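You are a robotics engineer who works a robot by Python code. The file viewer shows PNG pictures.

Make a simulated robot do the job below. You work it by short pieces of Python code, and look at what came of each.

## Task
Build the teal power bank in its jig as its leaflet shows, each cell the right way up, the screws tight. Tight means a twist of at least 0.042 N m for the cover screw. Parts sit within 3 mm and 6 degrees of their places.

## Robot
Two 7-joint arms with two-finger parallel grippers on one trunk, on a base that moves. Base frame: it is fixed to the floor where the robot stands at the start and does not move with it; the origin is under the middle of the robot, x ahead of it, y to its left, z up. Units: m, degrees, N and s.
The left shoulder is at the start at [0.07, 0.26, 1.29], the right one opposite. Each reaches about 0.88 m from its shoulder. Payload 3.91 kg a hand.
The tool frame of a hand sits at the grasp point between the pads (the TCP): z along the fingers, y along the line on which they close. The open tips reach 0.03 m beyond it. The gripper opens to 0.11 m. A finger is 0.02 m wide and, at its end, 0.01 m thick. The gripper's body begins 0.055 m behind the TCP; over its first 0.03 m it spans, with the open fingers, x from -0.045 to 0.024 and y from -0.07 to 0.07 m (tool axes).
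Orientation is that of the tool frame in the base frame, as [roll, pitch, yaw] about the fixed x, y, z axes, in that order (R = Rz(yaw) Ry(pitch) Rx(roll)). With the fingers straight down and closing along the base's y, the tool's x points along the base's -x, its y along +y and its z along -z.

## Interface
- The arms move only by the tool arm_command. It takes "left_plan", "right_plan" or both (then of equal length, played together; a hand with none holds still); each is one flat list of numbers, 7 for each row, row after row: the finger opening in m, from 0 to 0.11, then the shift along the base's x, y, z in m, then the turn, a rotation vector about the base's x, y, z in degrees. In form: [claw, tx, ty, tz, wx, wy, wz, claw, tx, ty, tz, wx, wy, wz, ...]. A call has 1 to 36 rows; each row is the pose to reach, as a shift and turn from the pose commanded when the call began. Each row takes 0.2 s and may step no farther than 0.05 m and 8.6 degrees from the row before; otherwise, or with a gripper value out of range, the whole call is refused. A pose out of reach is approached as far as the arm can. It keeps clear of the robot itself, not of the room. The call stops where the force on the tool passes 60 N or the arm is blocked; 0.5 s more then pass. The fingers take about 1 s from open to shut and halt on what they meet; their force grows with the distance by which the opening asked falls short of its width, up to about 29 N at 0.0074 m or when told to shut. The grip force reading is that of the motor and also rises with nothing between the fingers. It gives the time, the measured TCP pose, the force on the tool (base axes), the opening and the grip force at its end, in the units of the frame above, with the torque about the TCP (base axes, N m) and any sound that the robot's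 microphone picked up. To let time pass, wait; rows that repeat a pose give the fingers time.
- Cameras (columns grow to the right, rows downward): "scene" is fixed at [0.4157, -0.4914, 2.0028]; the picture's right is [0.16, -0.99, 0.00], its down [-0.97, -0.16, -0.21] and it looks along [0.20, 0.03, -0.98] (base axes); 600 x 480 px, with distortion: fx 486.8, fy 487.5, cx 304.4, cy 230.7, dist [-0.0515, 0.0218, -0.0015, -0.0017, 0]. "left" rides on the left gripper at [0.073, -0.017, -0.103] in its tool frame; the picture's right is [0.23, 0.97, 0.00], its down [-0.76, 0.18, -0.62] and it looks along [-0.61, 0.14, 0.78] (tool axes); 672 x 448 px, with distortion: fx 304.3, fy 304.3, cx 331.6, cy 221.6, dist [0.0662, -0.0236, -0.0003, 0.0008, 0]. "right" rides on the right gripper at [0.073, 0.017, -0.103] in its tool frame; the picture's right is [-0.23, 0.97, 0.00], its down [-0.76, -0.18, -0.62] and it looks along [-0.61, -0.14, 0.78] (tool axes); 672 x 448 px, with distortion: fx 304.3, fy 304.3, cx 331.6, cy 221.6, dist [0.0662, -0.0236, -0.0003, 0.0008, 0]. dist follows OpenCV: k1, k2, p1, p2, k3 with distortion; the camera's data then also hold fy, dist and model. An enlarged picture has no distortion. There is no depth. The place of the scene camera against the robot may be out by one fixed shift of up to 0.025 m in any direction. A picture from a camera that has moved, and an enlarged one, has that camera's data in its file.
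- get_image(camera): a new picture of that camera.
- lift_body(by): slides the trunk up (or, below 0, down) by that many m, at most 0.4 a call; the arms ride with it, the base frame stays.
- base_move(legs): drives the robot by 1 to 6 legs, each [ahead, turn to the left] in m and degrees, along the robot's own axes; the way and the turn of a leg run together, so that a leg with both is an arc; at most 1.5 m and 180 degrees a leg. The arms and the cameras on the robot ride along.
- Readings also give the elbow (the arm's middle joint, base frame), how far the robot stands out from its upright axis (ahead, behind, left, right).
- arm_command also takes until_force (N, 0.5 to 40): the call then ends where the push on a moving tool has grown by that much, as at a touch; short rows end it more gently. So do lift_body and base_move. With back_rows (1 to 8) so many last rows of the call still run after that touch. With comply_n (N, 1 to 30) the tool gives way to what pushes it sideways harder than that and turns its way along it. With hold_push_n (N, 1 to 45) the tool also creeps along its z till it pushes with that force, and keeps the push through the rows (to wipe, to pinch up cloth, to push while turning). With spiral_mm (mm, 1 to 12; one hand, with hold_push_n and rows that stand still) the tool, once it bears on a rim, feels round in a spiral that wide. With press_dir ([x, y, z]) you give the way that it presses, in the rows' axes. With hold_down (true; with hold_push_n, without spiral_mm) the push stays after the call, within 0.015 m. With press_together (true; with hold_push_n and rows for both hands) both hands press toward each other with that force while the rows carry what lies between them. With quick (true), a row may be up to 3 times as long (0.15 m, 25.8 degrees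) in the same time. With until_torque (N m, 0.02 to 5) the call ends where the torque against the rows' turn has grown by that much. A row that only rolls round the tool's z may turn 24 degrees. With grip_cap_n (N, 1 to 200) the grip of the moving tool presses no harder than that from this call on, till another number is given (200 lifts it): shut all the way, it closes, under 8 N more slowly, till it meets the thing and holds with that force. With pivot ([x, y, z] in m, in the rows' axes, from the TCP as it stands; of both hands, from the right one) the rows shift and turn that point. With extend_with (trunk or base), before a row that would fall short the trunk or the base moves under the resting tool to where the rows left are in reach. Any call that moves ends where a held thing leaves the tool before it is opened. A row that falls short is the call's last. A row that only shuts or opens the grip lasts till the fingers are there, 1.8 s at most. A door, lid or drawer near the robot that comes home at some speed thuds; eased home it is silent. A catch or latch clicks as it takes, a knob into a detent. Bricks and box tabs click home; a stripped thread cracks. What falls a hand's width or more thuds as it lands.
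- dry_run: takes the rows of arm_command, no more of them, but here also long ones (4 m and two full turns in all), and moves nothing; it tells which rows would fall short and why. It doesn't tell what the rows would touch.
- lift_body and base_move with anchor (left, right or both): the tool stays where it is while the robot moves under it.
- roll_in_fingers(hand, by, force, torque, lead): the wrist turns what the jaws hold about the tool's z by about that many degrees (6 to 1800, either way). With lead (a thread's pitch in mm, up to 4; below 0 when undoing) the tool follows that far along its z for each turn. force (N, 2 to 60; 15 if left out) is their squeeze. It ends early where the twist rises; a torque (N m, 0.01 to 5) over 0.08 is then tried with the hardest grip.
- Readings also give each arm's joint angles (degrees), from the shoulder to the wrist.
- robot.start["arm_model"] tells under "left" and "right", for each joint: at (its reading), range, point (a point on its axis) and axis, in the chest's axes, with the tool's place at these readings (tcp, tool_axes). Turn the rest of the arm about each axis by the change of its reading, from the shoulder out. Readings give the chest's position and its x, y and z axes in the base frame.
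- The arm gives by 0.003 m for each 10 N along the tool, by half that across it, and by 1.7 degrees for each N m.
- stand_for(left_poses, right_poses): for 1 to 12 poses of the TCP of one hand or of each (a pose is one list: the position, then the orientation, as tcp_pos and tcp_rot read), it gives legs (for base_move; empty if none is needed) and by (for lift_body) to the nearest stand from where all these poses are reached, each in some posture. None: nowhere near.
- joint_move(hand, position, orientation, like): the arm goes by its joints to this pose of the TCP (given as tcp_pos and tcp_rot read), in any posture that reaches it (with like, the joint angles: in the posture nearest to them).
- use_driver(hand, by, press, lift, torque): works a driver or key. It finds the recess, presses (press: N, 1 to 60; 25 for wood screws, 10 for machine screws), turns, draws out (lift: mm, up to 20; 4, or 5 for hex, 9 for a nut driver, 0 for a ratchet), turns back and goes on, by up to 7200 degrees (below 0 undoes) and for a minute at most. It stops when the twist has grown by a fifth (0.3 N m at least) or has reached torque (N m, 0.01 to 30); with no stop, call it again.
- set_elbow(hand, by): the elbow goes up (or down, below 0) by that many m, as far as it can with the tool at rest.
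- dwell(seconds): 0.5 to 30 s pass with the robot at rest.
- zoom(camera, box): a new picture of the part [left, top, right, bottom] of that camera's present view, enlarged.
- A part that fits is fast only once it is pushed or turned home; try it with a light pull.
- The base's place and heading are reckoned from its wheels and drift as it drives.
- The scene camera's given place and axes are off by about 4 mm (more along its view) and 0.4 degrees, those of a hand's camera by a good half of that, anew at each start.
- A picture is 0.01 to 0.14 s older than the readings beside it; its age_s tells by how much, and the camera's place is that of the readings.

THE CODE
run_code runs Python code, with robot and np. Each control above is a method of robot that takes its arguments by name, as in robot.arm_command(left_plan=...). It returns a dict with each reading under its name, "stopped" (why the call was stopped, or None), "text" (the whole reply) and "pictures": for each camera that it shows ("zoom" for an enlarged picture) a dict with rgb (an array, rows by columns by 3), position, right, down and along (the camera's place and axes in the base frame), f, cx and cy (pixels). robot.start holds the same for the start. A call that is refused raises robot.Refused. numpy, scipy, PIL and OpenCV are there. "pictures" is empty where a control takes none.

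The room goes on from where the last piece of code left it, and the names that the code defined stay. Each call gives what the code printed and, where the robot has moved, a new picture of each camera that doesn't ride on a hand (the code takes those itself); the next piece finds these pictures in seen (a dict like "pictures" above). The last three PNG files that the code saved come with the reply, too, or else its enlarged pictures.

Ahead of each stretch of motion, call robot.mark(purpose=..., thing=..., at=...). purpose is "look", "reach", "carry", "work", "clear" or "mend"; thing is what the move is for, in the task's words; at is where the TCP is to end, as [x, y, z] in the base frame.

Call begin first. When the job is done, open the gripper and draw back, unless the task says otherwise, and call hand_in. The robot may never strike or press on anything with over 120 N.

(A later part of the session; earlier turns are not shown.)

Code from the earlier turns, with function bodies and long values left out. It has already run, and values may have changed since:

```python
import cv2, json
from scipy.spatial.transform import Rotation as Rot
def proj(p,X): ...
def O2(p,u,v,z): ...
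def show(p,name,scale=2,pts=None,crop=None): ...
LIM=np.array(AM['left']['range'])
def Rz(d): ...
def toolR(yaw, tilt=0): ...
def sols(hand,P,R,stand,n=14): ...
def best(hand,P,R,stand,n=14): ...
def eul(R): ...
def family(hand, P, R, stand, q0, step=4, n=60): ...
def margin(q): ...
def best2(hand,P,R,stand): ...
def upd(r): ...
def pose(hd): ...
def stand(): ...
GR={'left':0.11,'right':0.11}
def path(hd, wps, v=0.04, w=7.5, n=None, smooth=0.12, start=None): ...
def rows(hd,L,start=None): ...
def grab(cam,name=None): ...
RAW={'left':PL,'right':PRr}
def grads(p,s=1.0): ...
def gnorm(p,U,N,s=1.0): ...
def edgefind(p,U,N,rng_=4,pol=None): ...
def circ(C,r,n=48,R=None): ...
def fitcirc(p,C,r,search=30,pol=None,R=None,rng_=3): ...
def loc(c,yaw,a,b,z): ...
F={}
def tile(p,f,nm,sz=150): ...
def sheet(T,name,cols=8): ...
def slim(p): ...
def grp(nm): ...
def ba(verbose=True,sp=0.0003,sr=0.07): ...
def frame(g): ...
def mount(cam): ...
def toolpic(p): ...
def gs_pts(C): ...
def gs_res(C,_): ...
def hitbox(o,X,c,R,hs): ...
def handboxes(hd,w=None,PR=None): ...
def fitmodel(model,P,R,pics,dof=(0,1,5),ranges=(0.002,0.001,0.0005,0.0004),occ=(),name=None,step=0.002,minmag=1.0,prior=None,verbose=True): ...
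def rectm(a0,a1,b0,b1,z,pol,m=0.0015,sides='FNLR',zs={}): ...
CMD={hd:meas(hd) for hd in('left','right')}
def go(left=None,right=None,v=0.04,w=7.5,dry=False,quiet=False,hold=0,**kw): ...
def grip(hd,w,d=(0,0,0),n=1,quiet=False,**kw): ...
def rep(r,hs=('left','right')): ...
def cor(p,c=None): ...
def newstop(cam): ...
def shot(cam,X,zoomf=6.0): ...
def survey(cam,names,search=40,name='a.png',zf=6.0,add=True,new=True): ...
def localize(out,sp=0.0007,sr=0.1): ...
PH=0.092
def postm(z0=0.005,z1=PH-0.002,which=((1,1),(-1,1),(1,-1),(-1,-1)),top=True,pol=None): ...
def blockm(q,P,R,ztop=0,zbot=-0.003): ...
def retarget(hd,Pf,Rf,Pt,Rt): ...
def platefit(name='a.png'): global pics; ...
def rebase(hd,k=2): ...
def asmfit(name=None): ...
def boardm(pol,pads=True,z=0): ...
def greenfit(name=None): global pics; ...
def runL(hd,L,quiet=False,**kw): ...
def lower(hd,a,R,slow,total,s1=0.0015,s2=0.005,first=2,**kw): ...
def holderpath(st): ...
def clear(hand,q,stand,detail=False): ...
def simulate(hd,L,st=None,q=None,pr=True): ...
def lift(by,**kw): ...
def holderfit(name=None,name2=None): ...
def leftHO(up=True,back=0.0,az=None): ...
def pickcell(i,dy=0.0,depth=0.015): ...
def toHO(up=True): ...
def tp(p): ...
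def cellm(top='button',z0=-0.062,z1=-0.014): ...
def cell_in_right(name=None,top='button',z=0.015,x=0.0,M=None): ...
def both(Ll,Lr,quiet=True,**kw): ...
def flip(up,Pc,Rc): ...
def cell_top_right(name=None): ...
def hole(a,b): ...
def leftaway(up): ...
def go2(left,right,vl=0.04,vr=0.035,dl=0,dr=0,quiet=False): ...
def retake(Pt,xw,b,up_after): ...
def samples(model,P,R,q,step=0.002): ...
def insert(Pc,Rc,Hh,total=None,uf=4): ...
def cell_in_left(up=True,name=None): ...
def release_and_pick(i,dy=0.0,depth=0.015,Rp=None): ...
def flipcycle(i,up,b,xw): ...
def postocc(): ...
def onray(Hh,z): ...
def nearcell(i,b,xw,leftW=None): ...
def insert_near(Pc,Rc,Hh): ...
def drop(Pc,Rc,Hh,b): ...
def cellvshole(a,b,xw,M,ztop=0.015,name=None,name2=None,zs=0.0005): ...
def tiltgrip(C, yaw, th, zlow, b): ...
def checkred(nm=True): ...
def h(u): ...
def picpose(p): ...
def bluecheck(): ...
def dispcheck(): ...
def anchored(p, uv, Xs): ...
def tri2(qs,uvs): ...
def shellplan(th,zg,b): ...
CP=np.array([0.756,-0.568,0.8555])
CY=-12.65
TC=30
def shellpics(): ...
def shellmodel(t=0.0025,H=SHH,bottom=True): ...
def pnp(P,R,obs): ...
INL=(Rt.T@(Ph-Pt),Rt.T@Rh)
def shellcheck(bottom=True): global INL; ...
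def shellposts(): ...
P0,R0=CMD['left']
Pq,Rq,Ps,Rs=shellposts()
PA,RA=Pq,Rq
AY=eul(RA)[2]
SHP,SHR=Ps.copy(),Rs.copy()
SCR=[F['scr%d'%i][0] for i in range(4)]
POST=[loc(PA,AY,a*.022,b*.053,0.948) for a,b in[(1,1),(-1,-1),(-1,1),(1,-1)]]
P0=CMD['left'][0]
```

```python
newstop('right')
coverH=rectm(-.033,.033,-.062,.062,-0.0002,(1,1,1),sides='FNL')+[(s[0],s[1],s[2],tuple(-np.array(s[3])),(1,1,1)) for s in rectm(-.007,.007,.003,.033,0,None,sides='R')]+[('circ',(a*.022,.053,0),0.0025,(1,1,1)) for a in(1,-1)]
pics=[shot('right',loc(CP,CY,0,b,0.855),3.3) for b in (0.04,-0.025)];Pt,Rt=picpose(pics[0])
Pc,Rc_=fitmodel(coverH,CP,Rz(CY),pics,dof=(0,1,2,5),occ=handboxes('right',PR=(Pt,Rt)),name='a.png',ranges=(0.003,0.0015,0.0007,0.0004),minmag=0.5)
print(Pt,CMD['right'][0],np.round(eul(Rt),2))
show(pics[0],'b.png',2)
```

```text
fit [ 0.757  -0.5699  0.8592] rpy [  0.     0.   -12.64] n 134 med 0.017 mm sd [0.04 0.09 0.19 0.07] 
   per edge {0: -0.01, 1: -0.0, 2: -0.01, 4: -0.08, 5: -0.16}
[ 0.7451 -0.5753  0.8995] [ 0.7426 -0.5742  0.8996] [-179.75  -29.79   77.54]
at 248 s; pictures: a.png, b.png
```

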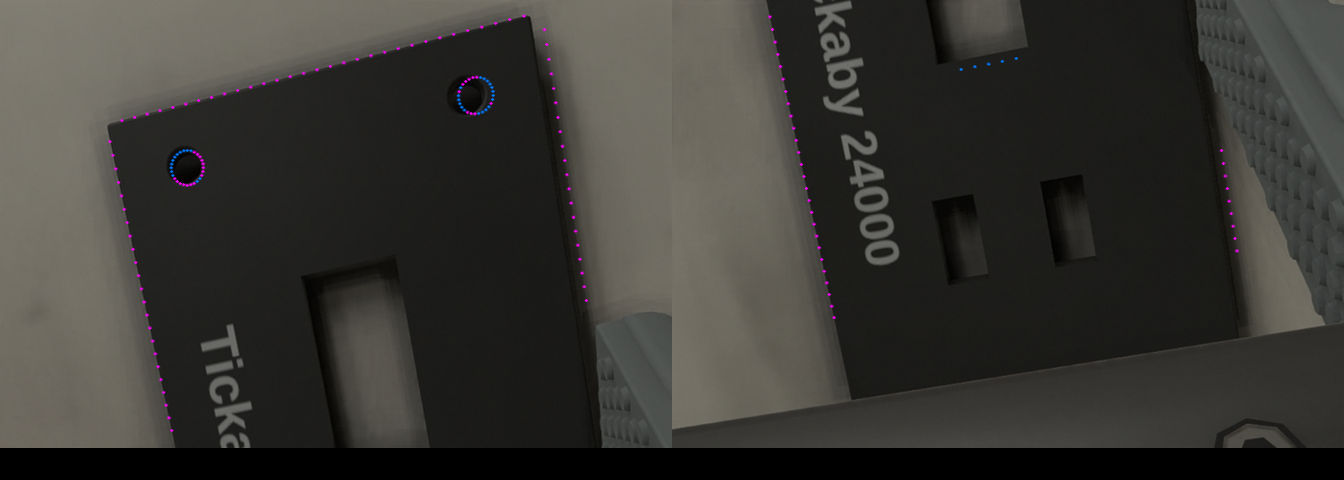

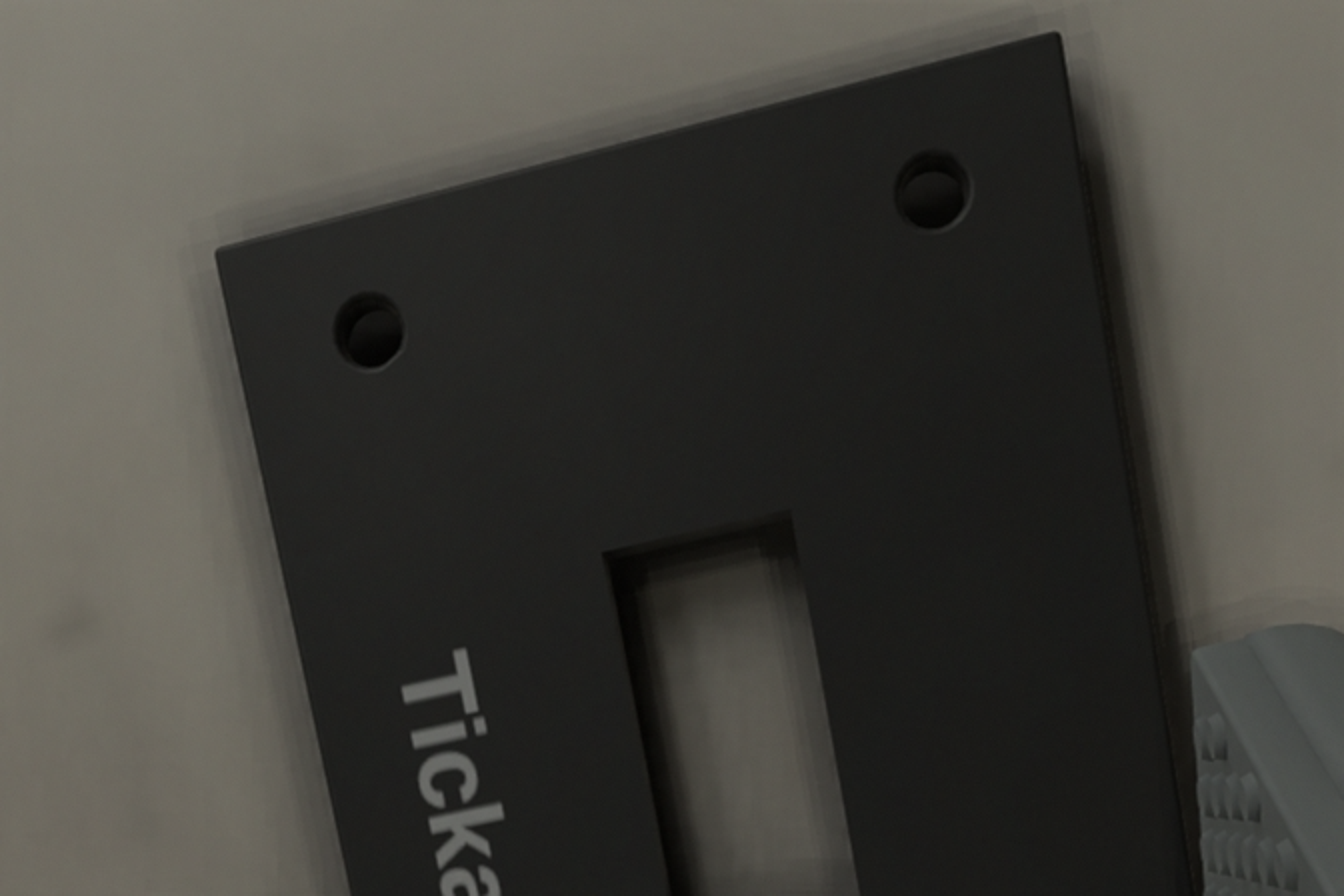

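```python
coverH=rectm(-.033,.033,-.062,.062,-0.0002,(1,1,1),sides='NL')+[('seg',(.033,0.053,-0.0002),(.033,0.061,-0.0002),(1,0,0),(1,1,1))]+[('seg',(-.005,.003,0),(.005,.003,0),(0,1,0),(1,1,1)),('seg',(.007,.005,0),(.007,.028,0),(-1,0,0),(1,1,1))]+[('circ',(a*.022,.053,0),0.0026,(1,1,1)) for a in(1,-1)]
q0=cor(pics[0]);obs=[(q0,(-.033,.062,0),(215,251)),(q0,(.033,.062,0),(1060,31)),(q0,(-.022,.053,0),(369,332)),(q0,(.022,.053,0),(933,190))]
for z in (0.854,0.8556,0.857):
    X=np.array([O2(q0,u,v,z) for _,_,(u,v) in obs]);print(z,np.linalg.norm(X[0]-X[1]).round(4),np.linalg.norm(X[2]-X[3]).round(4),X[2:].mean(0)-Rz(CY)@[0,.053,0])
X=np.array([O2(q0,u,v,0.8556) for _,_,(u,v) in obs]);C0=X[2:].mean(0)-Rz(CY)@[0,.053,0]
Pc,Rc_=fitmodel(coverH,C0,Rz(CY),pics,dof=(0,1,2,5),occ=handboxes('right',PR=(Pt,Rt)),name='a.png',ranges=(0.0007,0.0004),minmag=0.5,step=0.001)
Gc,Rc=tiltgrip(Pc,eul(Rc_)[2],TC,Pc[2]-0.0042,-0.001);print(Gc,Gc-Pt)
```

```text
0.854 0.0662 0.0445 [ 0.7564 -0.5677  0.854 ]
0.8556 0.0655 0.044 [ 0.7564 -0.5682  0.8556]
0.857 0.065 0.0437 [ 0.7563 -0.5686  0.857 ]
fit [ 0.7563 -0.5682  0.8551] rpy [  0.     0.   -12.66] n 230 med 0.010 mm sd [0.05 0.08 0.21 0.05] 
   per edge {0: -0.0, 1: -0.01, 2: -0.0, 3: -0.03, 5: 0.14, 6: 0.02}
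[ 0.7547 -0.5753  0.8819] [ 0.0096 -0.0001 -0.0176]
at 248 s; pictures: a.png
```

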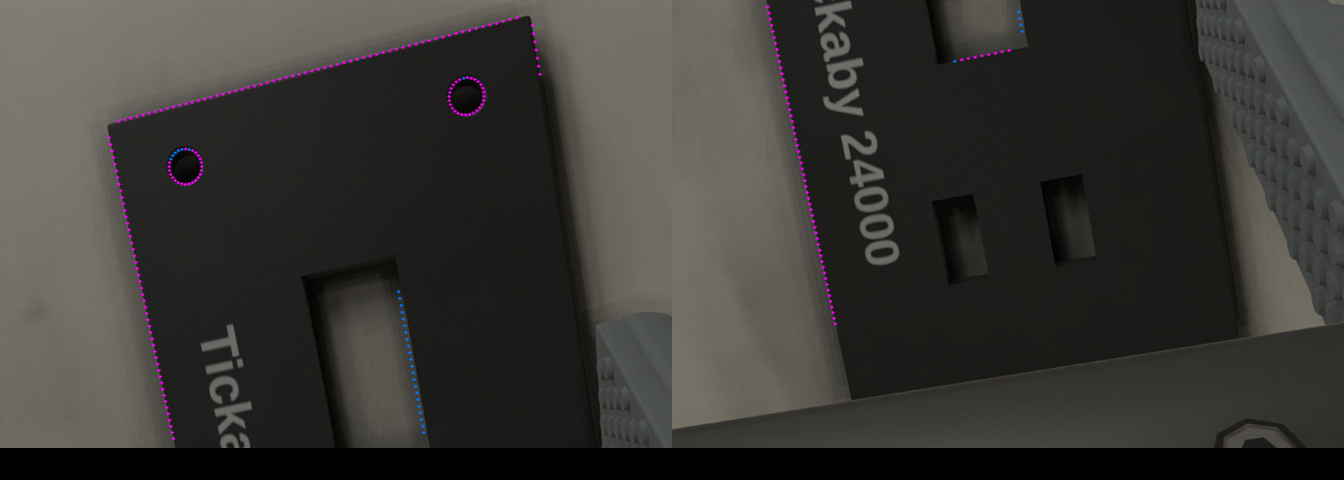

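```python
PL0=CMD['left'][0];GcC=np.array([0.7541,-0.5751,0.8828]);CP=Pc.copy();CY=eul(Rc_)[2]
wl=[(PL0+[0.003,0.09,0.008],None,0.084),((0.575,-0.16,0.965),toolR(-92,81),0.084),((0.575,-0.02,0.985),toolR(-92,82),0.084)]
GL0=GR['left'];GR['left']=0.084;simulate('left',path('left',wl,0.04,start=CMD['left']));GR['left']=GL0
robot.mark(purpose='clear',thing='teal shell',at=[0.575,-0.02,0.985])
grip('left',0.084,quiet=True)
robot.mark(purpose='reach',thing='black cover',at=[float(x) for x in GcC])
r=go2(wl,[(GcC+[0,0,0.012],Rc,0.082),(GcC,Rc,0.078)],0.04,0.0045)
newstop('right');pics=[shot('right',loc(CP,CY,0,b,0.855),3.0) for b in (0.04,-0.025)];Pt,Rt=picpose(pics[0])
Pc,Rc_=fitmodel(coverH[:4]+coverH[5:],CP,Rz(CY),pics,dof=(0,1,2,5),occ=handboxes('right',PR=(Pt,Rt)),name='a.png',ranges=(0.0018,0.001,0.0005,0.0004),minmag=0.5,step=0.001)
print('corner rel. cover top',(Rc_.T@(Pt+Rt@[-0.01,0,0.03]-Pc)*1e3).round(2))
p=shot('scene',np.r_[PA[:2],0.95],6)
Pq,Rq=fitmodel(postm(0,0),PA,RA,[p],ranges=(0.001,0.0006))
SHP,SHR=fitmodel(shellmodel(bottom=False)[4:],SHP,SHR,[p],ranges=(0.0015,0.0008,0.0006),name='b.png');print('shell-posts',((SHP-Pq)*1e3).round(2),eul(SHR)[2]-eul(Rq)[2])
```

```text
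sim left [  53.   60. -105.  114.    8.   25. -134.] err 0.0000 min margin 30 {'shelf': 0.181, 'back': 0.303, 'wall': 0.513, 'bench': 0.057}
left meas-cmd [-4.1   0.6   0.2  -0.09  0.24 -0.28]
right meas-cmd [ 2.1  -1.6  -0.4   0.06  0.25  0.21]
t 251.2 stopped: None
  left [0.5709, -0.0194, 0.9852] [178.3, -82.1, -90.6] F [-0.1, 0.4, 0.6] M [0.03, 0.01, 0.02] w 0.0837 g 0.1
     q [52.1, 59.7, -103.6, 114.5, 7.4, 25.3, -134.6] {'shelf': 0.185, 'back': 0.309, 'wall': 0.865, 'bench': 0.11}
  right [0.7562, -0.5767, 0.8824] [-179.7, -30.0, 77.4] F [0.0, -0.4, 0.0] M [-0.04, 0.02, 0.0] w 0.0786 g 0.0
     q [75.9, 25.8, -125.6, 28.8, -38.7, 55.2, -149.3] {'shelf': 0.025, 'back': 0.117, 'wall': 0.128, 'bench': 0.075}
fit [ 0.7568 -0.5688  0.8534] rpy [  0.     0.   -12.78] n 220 med 0.013 mm sd [0.06 0.09 0.19 0.06] 
   per edge {0: -0.0, 1: -0.01, 2: -0.01, 3: -0.03, 4: 0.15, 5: 0.01}
corner rel. cover top [ 2.03 -2.13 -3.68]
fit [ 0.5601 -0.3997  0.856 ] rpy [ 0.    0.   -1.94] n 91 med 0.054 mm sd [0.05 0.06 0.05] 
   per edge {0: 0.05, 1: 0.11, 2: -0.01, 3: -0.03}
fit [ 0.5596 -0.3996  0.9475] rpy [ 0.    0.   -1.79] n 172 med 0.034 mm sd [0.03 0.06 0.05] 
   per edge {0: 0.0, 1: 0.01, 2: 0.17, 3: 0.11}
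shell-posts [-0.48  0.08 91.5 ] 0.15525533153269433
at 251 s; pictures: scene, a.png, b.png
```

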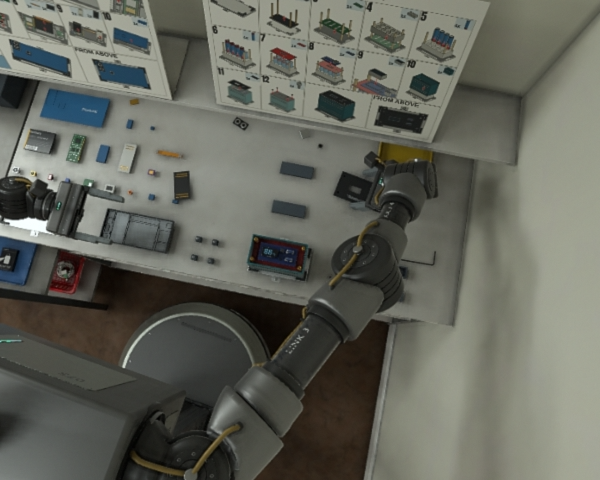

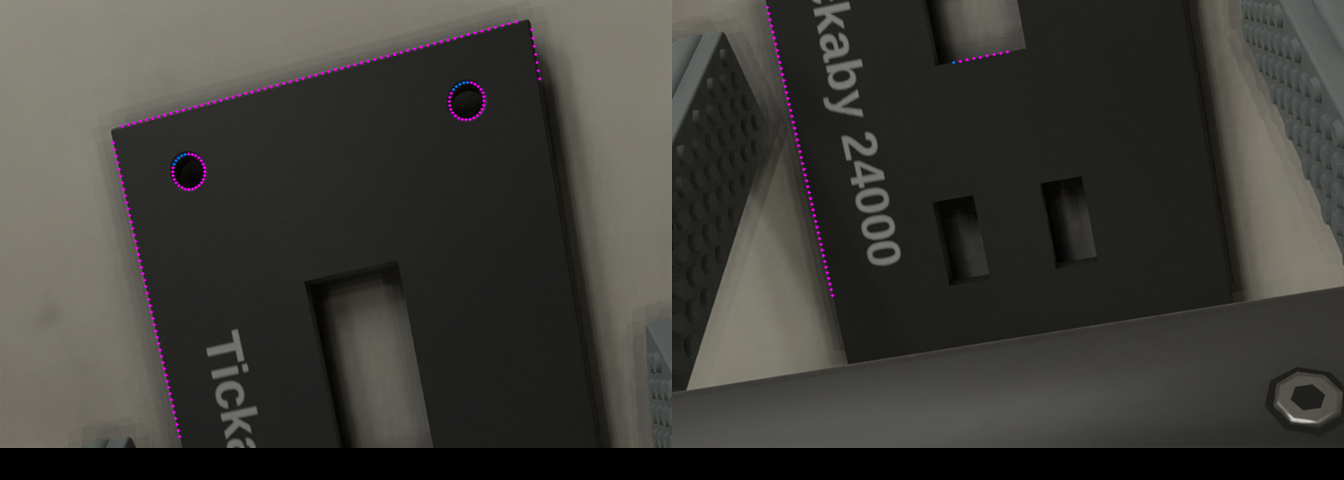

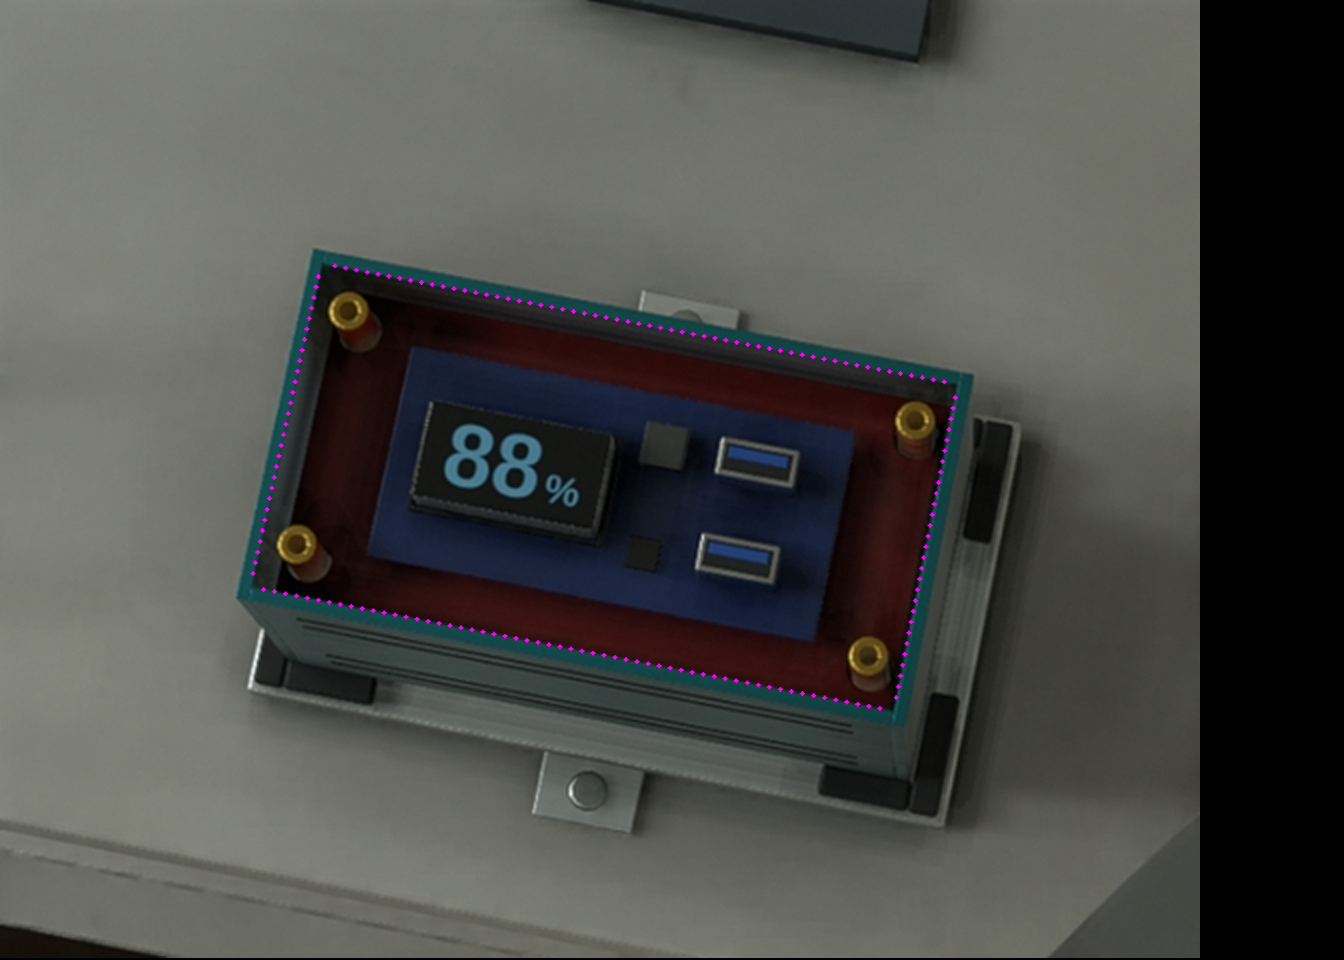

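```python
PA,RA=Pq,Rq;AY=eul(RA)[2]
r=grip('right',0.055,d=(-0.0008,0.0005,0))
newstop('right');pics=[shot('right',loc(CP,CY,0,b,0.855),3.0) for b in (0.04,-0.025)];Pt,Rt=picpose(pics[0])
covH=coverH[:4]+coverH[5:]
Pc,Rc_=fitmodel(covH,Pt+Rt@[0,-0.0005,0]+Rz(CY)@[0,0.0083,-0.0273],Rz(CY),pics,dof=(0,1,2,5),occ=handboxes('right',PR=(Pt,Rt)),name='a.png',ranges=(0.0018,0.001,0.0005,0.0004),minmag=0.5,step=0.001)
print('corner rel. cover top',(Rc_.T@(Pt+Rt@[-0.01,0,0.03]-Pc)*1e3).round(2));INH=(Rt.T@(Pc-Pt),Rt.T@Rc_)
CT=(PA+SHP)/2;dR=Rz(AY+0.08)@Rc_.T;Rj=dR@CMD['right'][1];Hj=np.r_[CT[:2],0.961]-dR@Rt@INH[0]+[-0.0005,0.0003,0.0008]
P0=CMD['right'][0]
wps=[(P0+[-0.002,0,0.014],None,None),((0.70,-0.545,0.935),None,None),((0.63,-0.47,1.005),Rj,None),(Hj+[0.008,-0.008,0.012],Rj,None),(Hj,Rj,None)]
L=path('right',wps,0.03,start=CMD['right']);simulate('right',L);print(len(L),Hj)
for P_,R_,_ in L: c=P_+R_@INH[0];print((c-[PA[0],PA[1],0.006]).round(3),end=' ')
```

```text
t 251.7 stopped: None
  right [0.7565, -0.5743, 0.8825] [-179.8, -30.0, 77.4] F [0.1, -0.6, 0.7] M [0.05, 0.0, -0.03] w 0.0648 g 27.3
     q [76.1, 25.9, -125.2, 29.4, -39.0, 54.6, -149.4] {'shelf': 0.024, 'back': 0.116, 'wall': 0.13, 'bench': 0.076}
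fit [ 0.7572 -0.5664  0.8547] rpy [  0.     0.   -12.66] n 191 med 0.014 mm sd [0.06 0.07 0.17 0.06] 
   per edge {0: -0.0, 1: -0.01, 2: -0.02, 3: -0.02, 4: 0.13, 5: -0.02}
corner rel. cover top [ 0.42 -0.94 -3.17]
sim right [  84.   54. -103.  117.  -51.    7. -126.] err 0.0000 min margin 20 {'shelf': 0.021, 'back': 0.122, 'wall': 0.065, 'bench': 0.081}
13 [ 0.5597 -0.4066  0.9896]
[ 0.193 -0.168  0.856] [ 0.182 -0.161  0.87 ] [ 0.162 -0.15   0.886] [ 0.142 -0.137  0.901] [ 0.125 -0.121  0.917] [ 0.109 -0.104  0.933] [ 0.093 -0.087  0.948] [ 0.077 -0.07   0.963] [ 0.058 -0.053  0.97 ] [ 0.037 -0.034  0.969] [ 0.017 -0.016  0.967] [ 0.003 -0.003  0.961] [-0.001  0.     0.956]
at 252 s; pictures: scene, a.png
```

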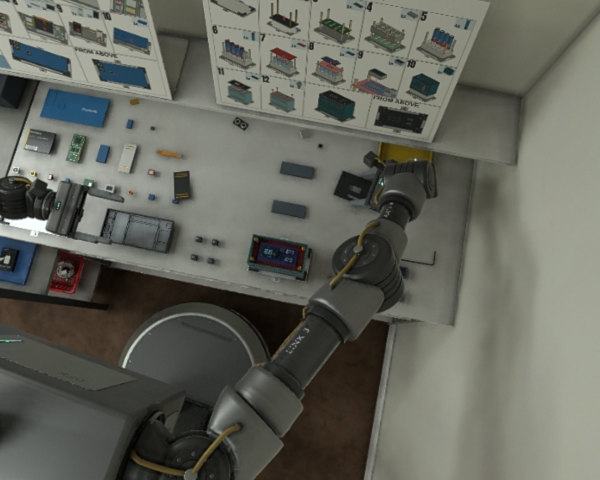

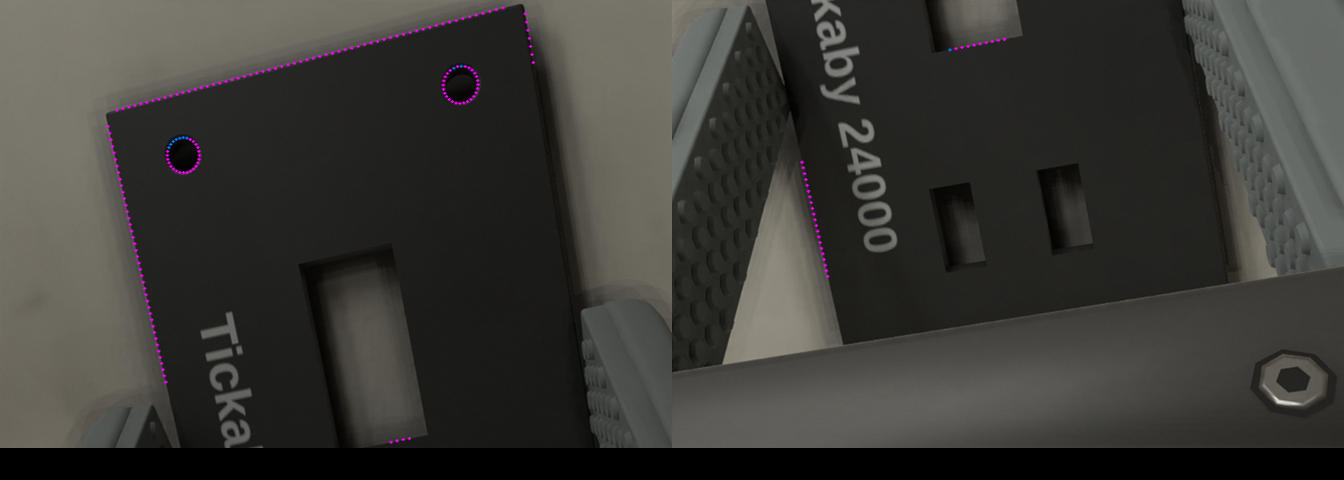

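```python
robot.mark(purpose='carry',thing='black cover',at=[float(x) for x in Hj-[0,0,0.009]])
r=go(right=[(P0+[-0.002,0,0.012],None,None)],v=0.008)
def covinhand(dof=(0,1,2,3,4,5),name='a.png',rg=(0.0015,0.0008,0.0004)):
    newstop('right');Pt,Rt=picpose(RAW['right']);Pk,Rk=Pt+Rt@INH[0],Rt@INH[1]
    pics=[shot('right',Pk+Rk@[0,b,0],3.0) for b in (0.04,-0.025)]
    Pc,Rc_=fitmodel(covH,Pk,Rk,pics,dof=dof,occ=handboxes('right',PR=(Pt,Rt)),name=name,ranges=rg,minmag=0.5,step=0.001)
    print('in hand shift mm',((Rt.T@(Pc-Pt)-INH[0])*1e3).round(2),'turn',Rot.from_matrix(Rc_@Rk.T).as_rotvec(degrees=True).round(2))
    return Pc,Rc_,Pt,Rt,pics
Pc,Rc_,Pt,Rt,pics=covinhand()
```

```text
right meas-cmd [ 1.8   0.4  -0.2   0.06  0.25  0.21]
t 253.0 stopped: None
  right [0.7531, -0.5742, 0.8946] [-179.7, -30.0, 77.4] F [0.4, 0.0, -0.3] M [-0.01, 0.02, 0.0] w 0.0648 g 27.0
     q [78.1, 28.4, -123.1, 34.6, -41.5, 51.4, -150.3] {'shelf': 0.016, 'back': 0.12, 'wall': 0.129, 'bench': 0.087}
fit [ 0.7573 -0.5684  0.8697] rpy [ -4.17   3.08 -11.56] n 166 med 0.009 mm sd [0.39 0.1  0.86 0.71 0.74 0.27] 
   per edge {0: 0.0, 1: -0.0, 2: 0.07, 3: -0.01, 4: 0.04, 5: 0.03}
in hand shift mm [ 2.16  1.67 -2.39] turn [-3.38  3.94  1.28]
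at 253 s; pictures: scene, a.png
```

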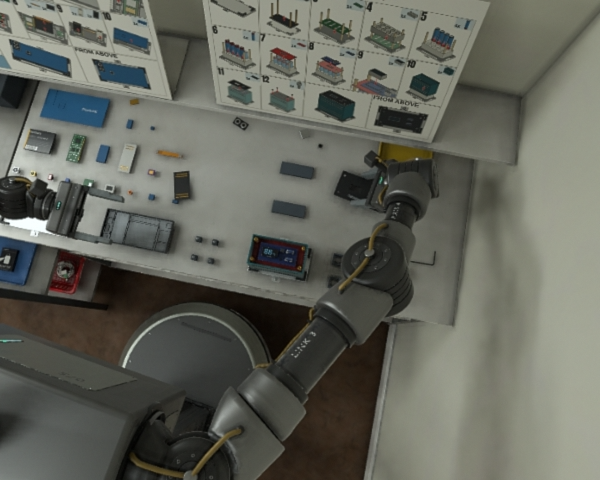

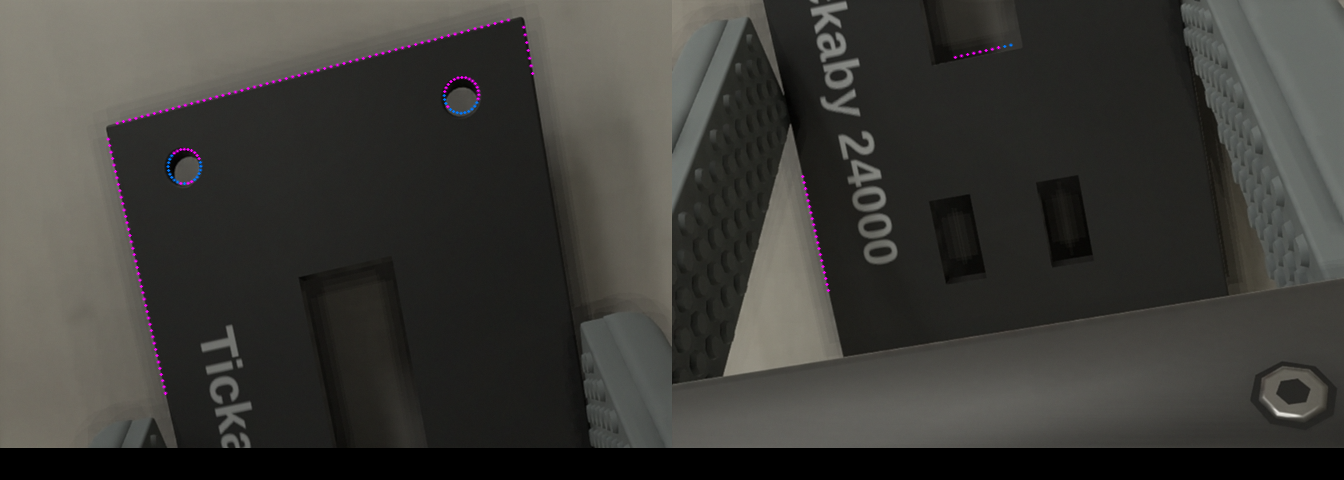

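```python
L=path('right',wps[1:],0.03,start=CMD['right']);simulate('right',L)
r=runL('right',L)
newstop('right');show(RAW['right'],'a.png',2)
p=shot('scene',np.r_[PA[:2],0.95],6);show(p,'b.png',2)
newstop('left');pl=shot('left',loc(PA,AY,0,0.03,0.952),6);show(pl,'c.png',2)
```

```text
sim right [  85.   54. -105.  117.  -50.    7. -126.] err 0.0000 min margin 21 {'shelf': 0.02, 'back': 0.129, 'wall': 0.065, 'bench': 0.091}
right meas-cmd [ 3.4   0.84 -0.02  0.21  0.25  0.21]
t 255.7 stopped: None
  right [0.5631, -0.4058, 0.9896] [-179.7, -30.2, 88.2] F [0.2, -0.9, 1.1] M [-0.03, -0.02, 0.01] w 0.0648 g 26.6
     q [85.8, 53.4, -105.5, 116.2, -50.0, 7.7, -126.2] {'shelf': 0.166, 'back': 0.307, 'wall': 0.068, 'bench': 0.182}
at 256 s; pictures: scene, a.png, b.png, c.png
```

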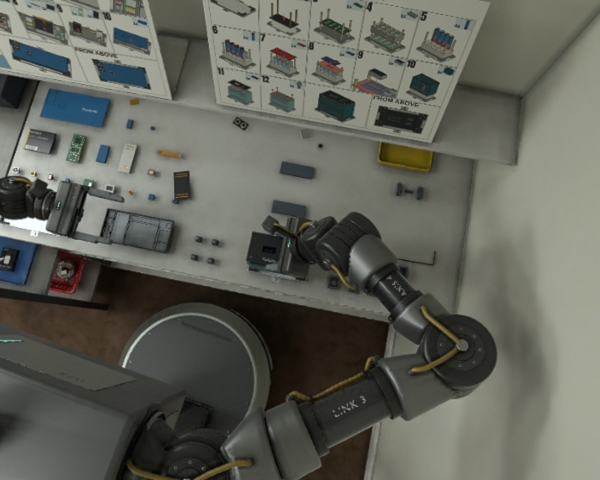

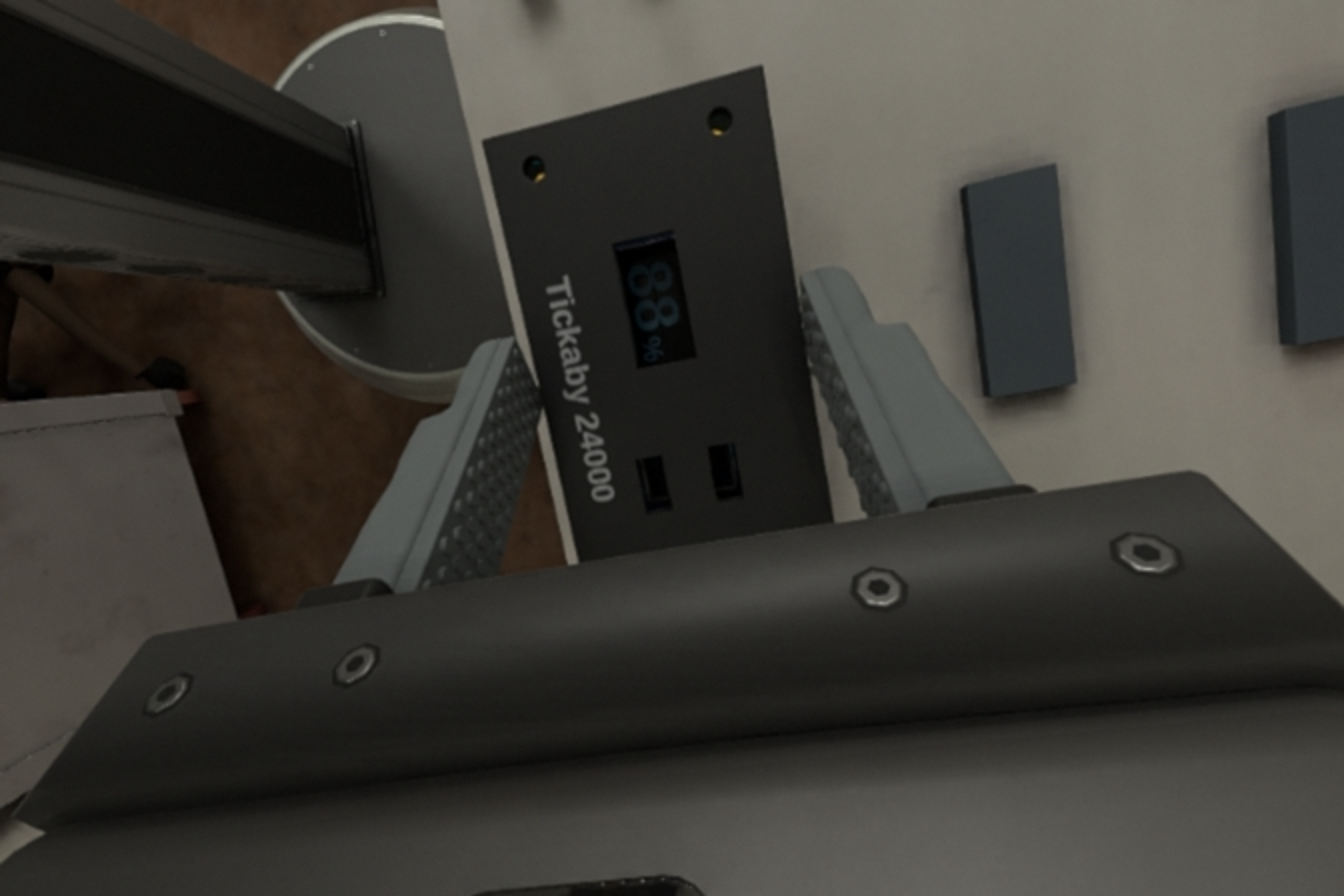

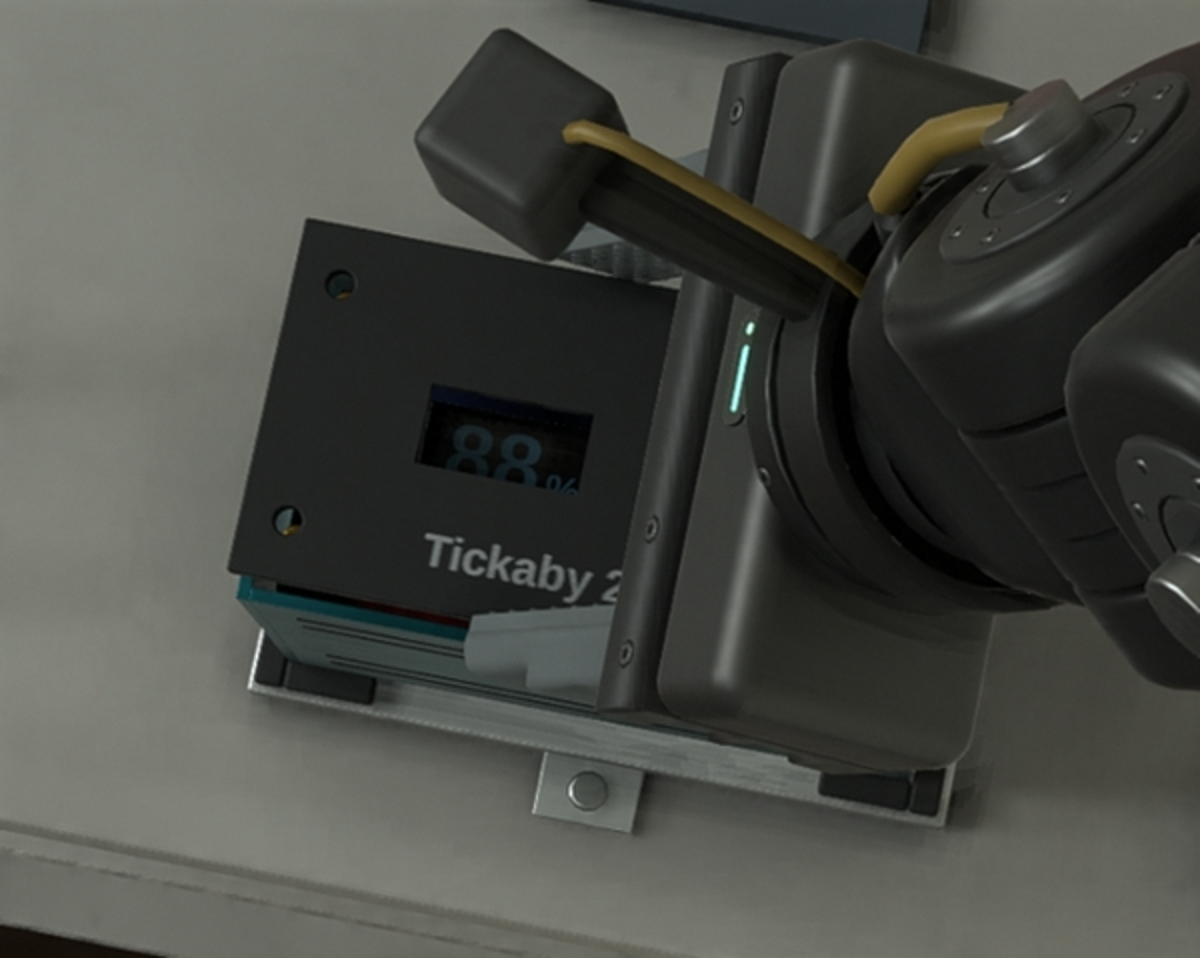

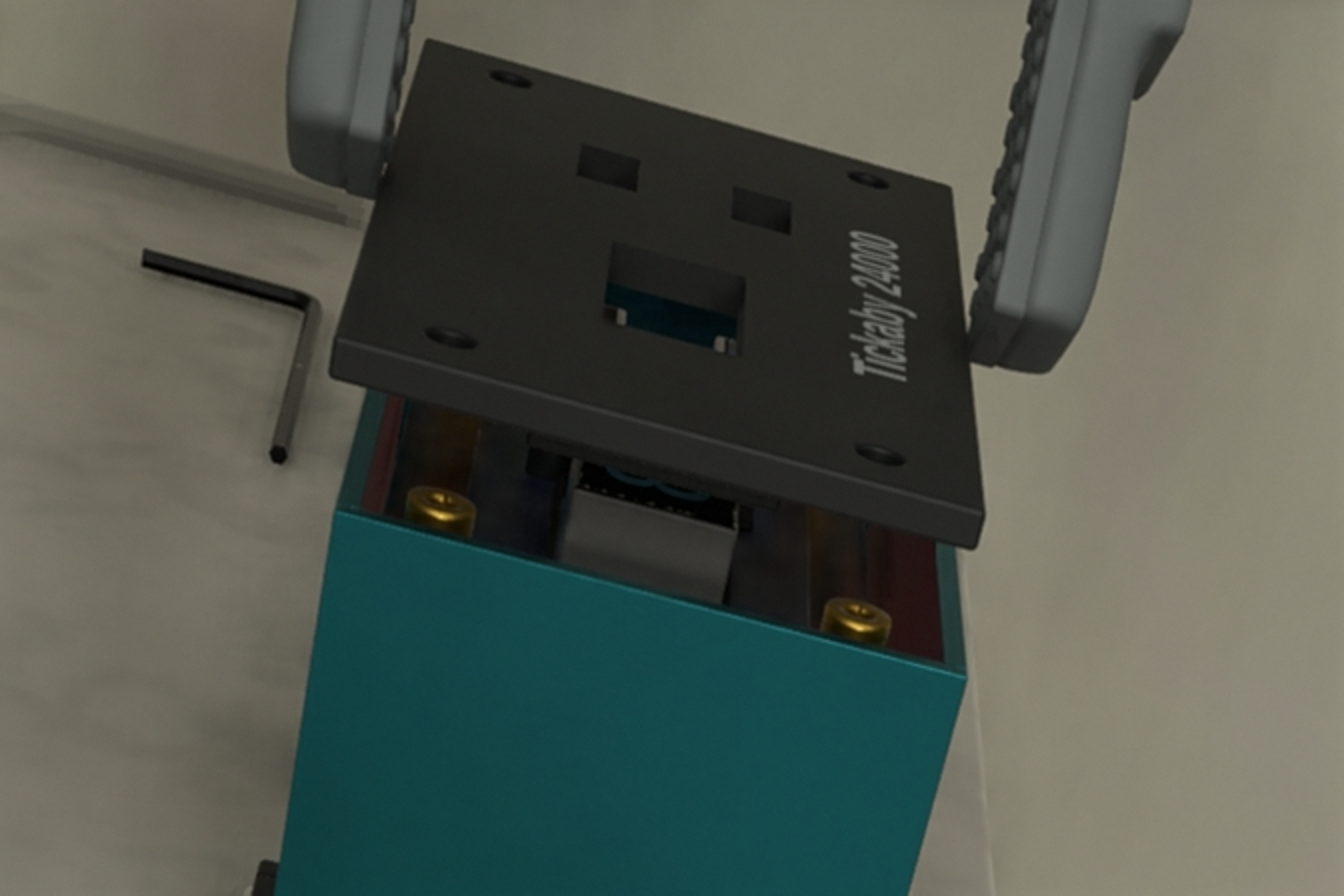

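```python
SHT=0.9472
def anchorleft(pl):
    # tie the left camera's present stop to the shell's left wall
    M=[('seg',(-0.031,0.062,0),(0.031,0.062,0),(0,0,1),(0,-1,-1)),('seg',(0.033,0.062,-0.003),(0.033,0.062,-0.035),(1,0,0),(1,0,0)),('seg',(-0.033,0.062,-0.003),(-0.033,0.062,-0.025),(-1,0,0),(1,0,0))]
    S=np.r_[SHP[:2],SHT];P_,R_=fitmodel(M,S,SHR,[pl],dof=(0,2),ranges=(0.004,0.002,0.001,0.0006),name='c.png')
    st=pl['stop'];print('left shift',((S-P_)*1e3).round(2));return S-P_
dL=anchorleft(pl)
```

```text
fit [ 0.5601 -0.3996  0.9474] rpy [ 0.    0.   -1.79] n 56 med 0.026 mm sd [0.07 0.05] 
   per edge {0: -0.0, 1: -0.02, 2: -0.29}
left shift [-0.46  0.   -0.17]
at 256 s; pictures: c.png
```

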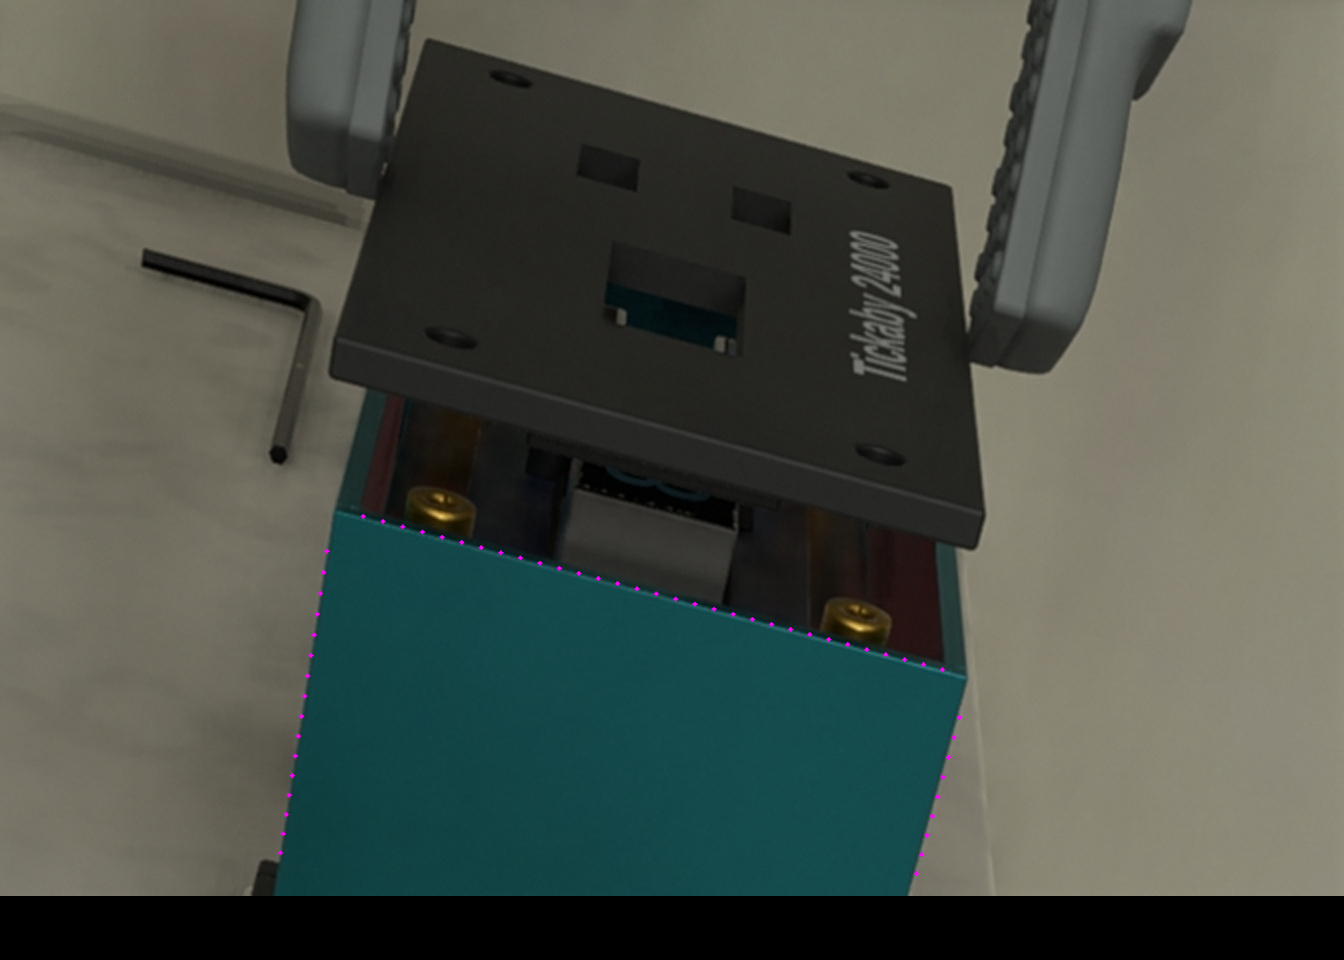

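```python
def shifted(p,d):
    q=dict(p);q['position']=np.array(p['position'])+d;return q
def fitmulti(items,P,R,dof=(0,1,2,3,4,5),ranges=(0.002,0.001,0.0006),name=None,step=0.0015,minmag=0.7,prior=None,verbose=True):
    P=np.array(P,float);R=R.copy();dof=list(dof);P0,R0=P.copy(),R.copy()
    for rg in ranges:
        A=[];b=[];ids=[];keep=[]
        for n_,(p,model) in enumerate(items):
            q=cor(p);H,W=p['rgb'].shape[:2];X,T,pol,idx=samples(model,P,R,q,step);U=proj(q,X);dep=(X-q['position'])@q['along']
            ok=(U[:,0]>6)&(U[:,0]<W-6)&(U[:,1]>6)&(U[:,1]<H-6);X,T,U,dep,idx=X[ok],T[ok],U[ok],dep[ok],idx[ok]
            t=proj(q,X+T[:,:3]*1e-4)-U;N=np.stack([t[:,1],-t[:,0]],1);N/=np.linalg.norm(N,axis=1)[:,None];N*=np.sign(np.sum(N*(proj(q,X+T[:,3:]*1e-4)-U),1))[:,None]
            sc=q['f']/np.median(dep);d=np.zeros(len(U));mg=d.copy()
            for j in set(idx):
                k=idx==j;d[k],mg[k]=edgefind(p,U[k],N[k],max(round(rg*sc),2),model[j][-1])
            g=mg>minmag;J=np.zeros((len(U),6))
            for a in range(3):
                ea=np.eye(3)[a];J[:,a]=np.sum((proj(q,X+ea*1e-5)-U)*N,1)/1e-5;J[:,3+a]=np.sum((proj(q,X+np.cross(ea,X-P)*1e-4)-U)*N,1)/1e-4
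            s=dep/q['f'];A.append((J*s[:,None])[g]);b.append((d*s)[g]);ids.append(idx[g]+100*n_);keep.append(np.c_[U,g])
        A=np.vstack(A)[:,dof];b=np.concatenate(b);ids=np.concatenate(ids);w=np.ones(len(b));sg=max(rg/5,0.00008)
        cur=np.r_[P-P0,Rot.from_matrix(R@R0.T).as_rotvec()][dof];pw=np.zeros(len(dof)) if prior is None else 0.0003/np.array(prior)[dof]
        for _ in range(12):
            x=np.linalg.lstsq(np.vstack([A*w[:,None],np.diag(pw)]),np.r_[b*w,-cur*pw],rcond=None)[0];res=b-A@x;w=1/np.sqrt(1+(res/sg)**2)
        dx=np.zeros(6);dx[dof]=x;P=P+dx[:3];R=Rot.from_rotvec(dx[3:]).as_matrix()@R
    if verbose: print('fit',P,np.round(eul(R),2),'n',len(b),'med %.3f'%(np.median(abs(res))*1e3),{int(j):round(float(np.median(res[ids==j]))*1e3,2) for j in sorted(set(ids))})
    if name:
        TT=[]
        for (p,_),k in zip(items,keep):
            a=p['rgb'].copy()
            for u0,v0,g in k: cv2.circle(a,(int(u0*8),int(v0*8)),7,(255,0,255) if g else (0,120,255),-1,cv2.LINE_AA,3)
            b_=np.zeros((480,672,3),np.uint8);b_[:a.shape[0],:a.shape[1]]=a;TT.append(b_)
        sheet(TT,name,2)
    return P,R
W3=(1,1,1);e=-0.0002
covS=[('seg',(.033,.022,e),(.033,.061,e),(1,0,0),W3),('seg',(-.031,.062,e),(.031,.062,e),(0,1,0),W3),('seg',(-.033,.022,-.0038),(-.033,.058,-.0038),(-1,0,0),(0,1,1))]
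covL=[('seg',(.033,.012,e),(.033,.06,e),(1,0,0),W3),('seg',(.033,-.06,e),(.033,-.035,e),(1,0,0),W3),('seg',(-.033,.012,e),(-.033,.06,e),(-1,0,0),W3),('seg',(-.033,-.06,e),(-.033,-.035,e),(-1,0,0),W3),('seg',(-.031,-.062,e),(.031,-.062,e),(0,-1,0),W3),('seg',(-.031,.062,e),(.031,.062,e),(0,1,0),W3)]
def covcheck(P0=None,R0=None,rg=(0.003,0.0015,0.0008,0.0005)):
    newstop('left');newstop('right');pl=shot('left',loc(PA,AY,0,0.03,0.952),6);dL=anchorleft(pl)
    p=shot('scene',np.r_[PA[:2],0.95],6);Pt,Rt=picpose(RAW['right'])
    Pk,Rk=(Pt+Rt@INH[0],Rt@INH[1]) if P0 is None else (P0,R0);print('kin',Pk,np.round(eul(Rk),2))
    Pc,Rc_=fitmulti([(p,covS),(shifted(pl,dL),covL)],Pk,Rk,ranges=rg,name='a.png')
    print('cover-posts',((Pc-PA-[0,0,0.096])*1e3).round(2),'cover-shell',((Pc-SHP)*1e3)[:2].round(2),'yaw',round(eul(Rc_)[2]-AY,2))
    show(pl,'b.png',2)
    return Pc,Rc_
obs=[(cor(shifted(pl,dL)),(.033,.062,0),(335,337)),(cor(shifted(pl,dL)),(-.033,.062,0),(985,513)),(cor(shifted(pl,dL)),(.033,-.062,0),(427,39)),(cor(shifted(pl,dL)),(-.033,-.062,0),(951,186)),(cor(p),(.033,.062,0),(307,218)),(cor(p),(-.022,.053,0),(288,521)),(cor(p),(.022,.053,0),(340,284))]
Pk,Rk=pnp(np.r_[PA[:2],0.96],RA,obs);Pc,Rc_=covcheck(Pk,Rk,(0.001,0.0006))
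Pt,Rt=picpose(RAW['right']);print('by grasp',Pt+Rt@INH[0],np.round(eul(Rt@INH[1]),2))
```

```text
pnp rms 0.87
fit [ 0.5601 -0.3996  0.9474] rpy [ 0.    0.   -1.79] n 56 med 0.026 mm sd [0.07 0.05] 
   per edge {0: -0.0, 1: -0.02, 2: -0.29}
left shift [-0.46  0.   -0.17]
kin [ 0.5621 -0.3999  0.9619] [ 0.09  0.18 -1.95]
fit [ 0.562  -0.3998  0.9622] [ 0.09  0.08 -2.02] n 246 med 0.030 {0: 0.02, 1: 0.0, 2: -0.22, 100: -0.18, 101: -0.05, 102: -0.29, 103: -0.38, 104: 0.01, 105: -0.01}
cover-posts [ 1.96 -0.11 10.23] cover-shell [ 2.44 -0.19] yaw -0.08
by grasp [ 0.5621 -0.3997  0.9618] [-0.01  0.04 -1.99]
at 256 s; pictures: c.png, a.png, b.png
```

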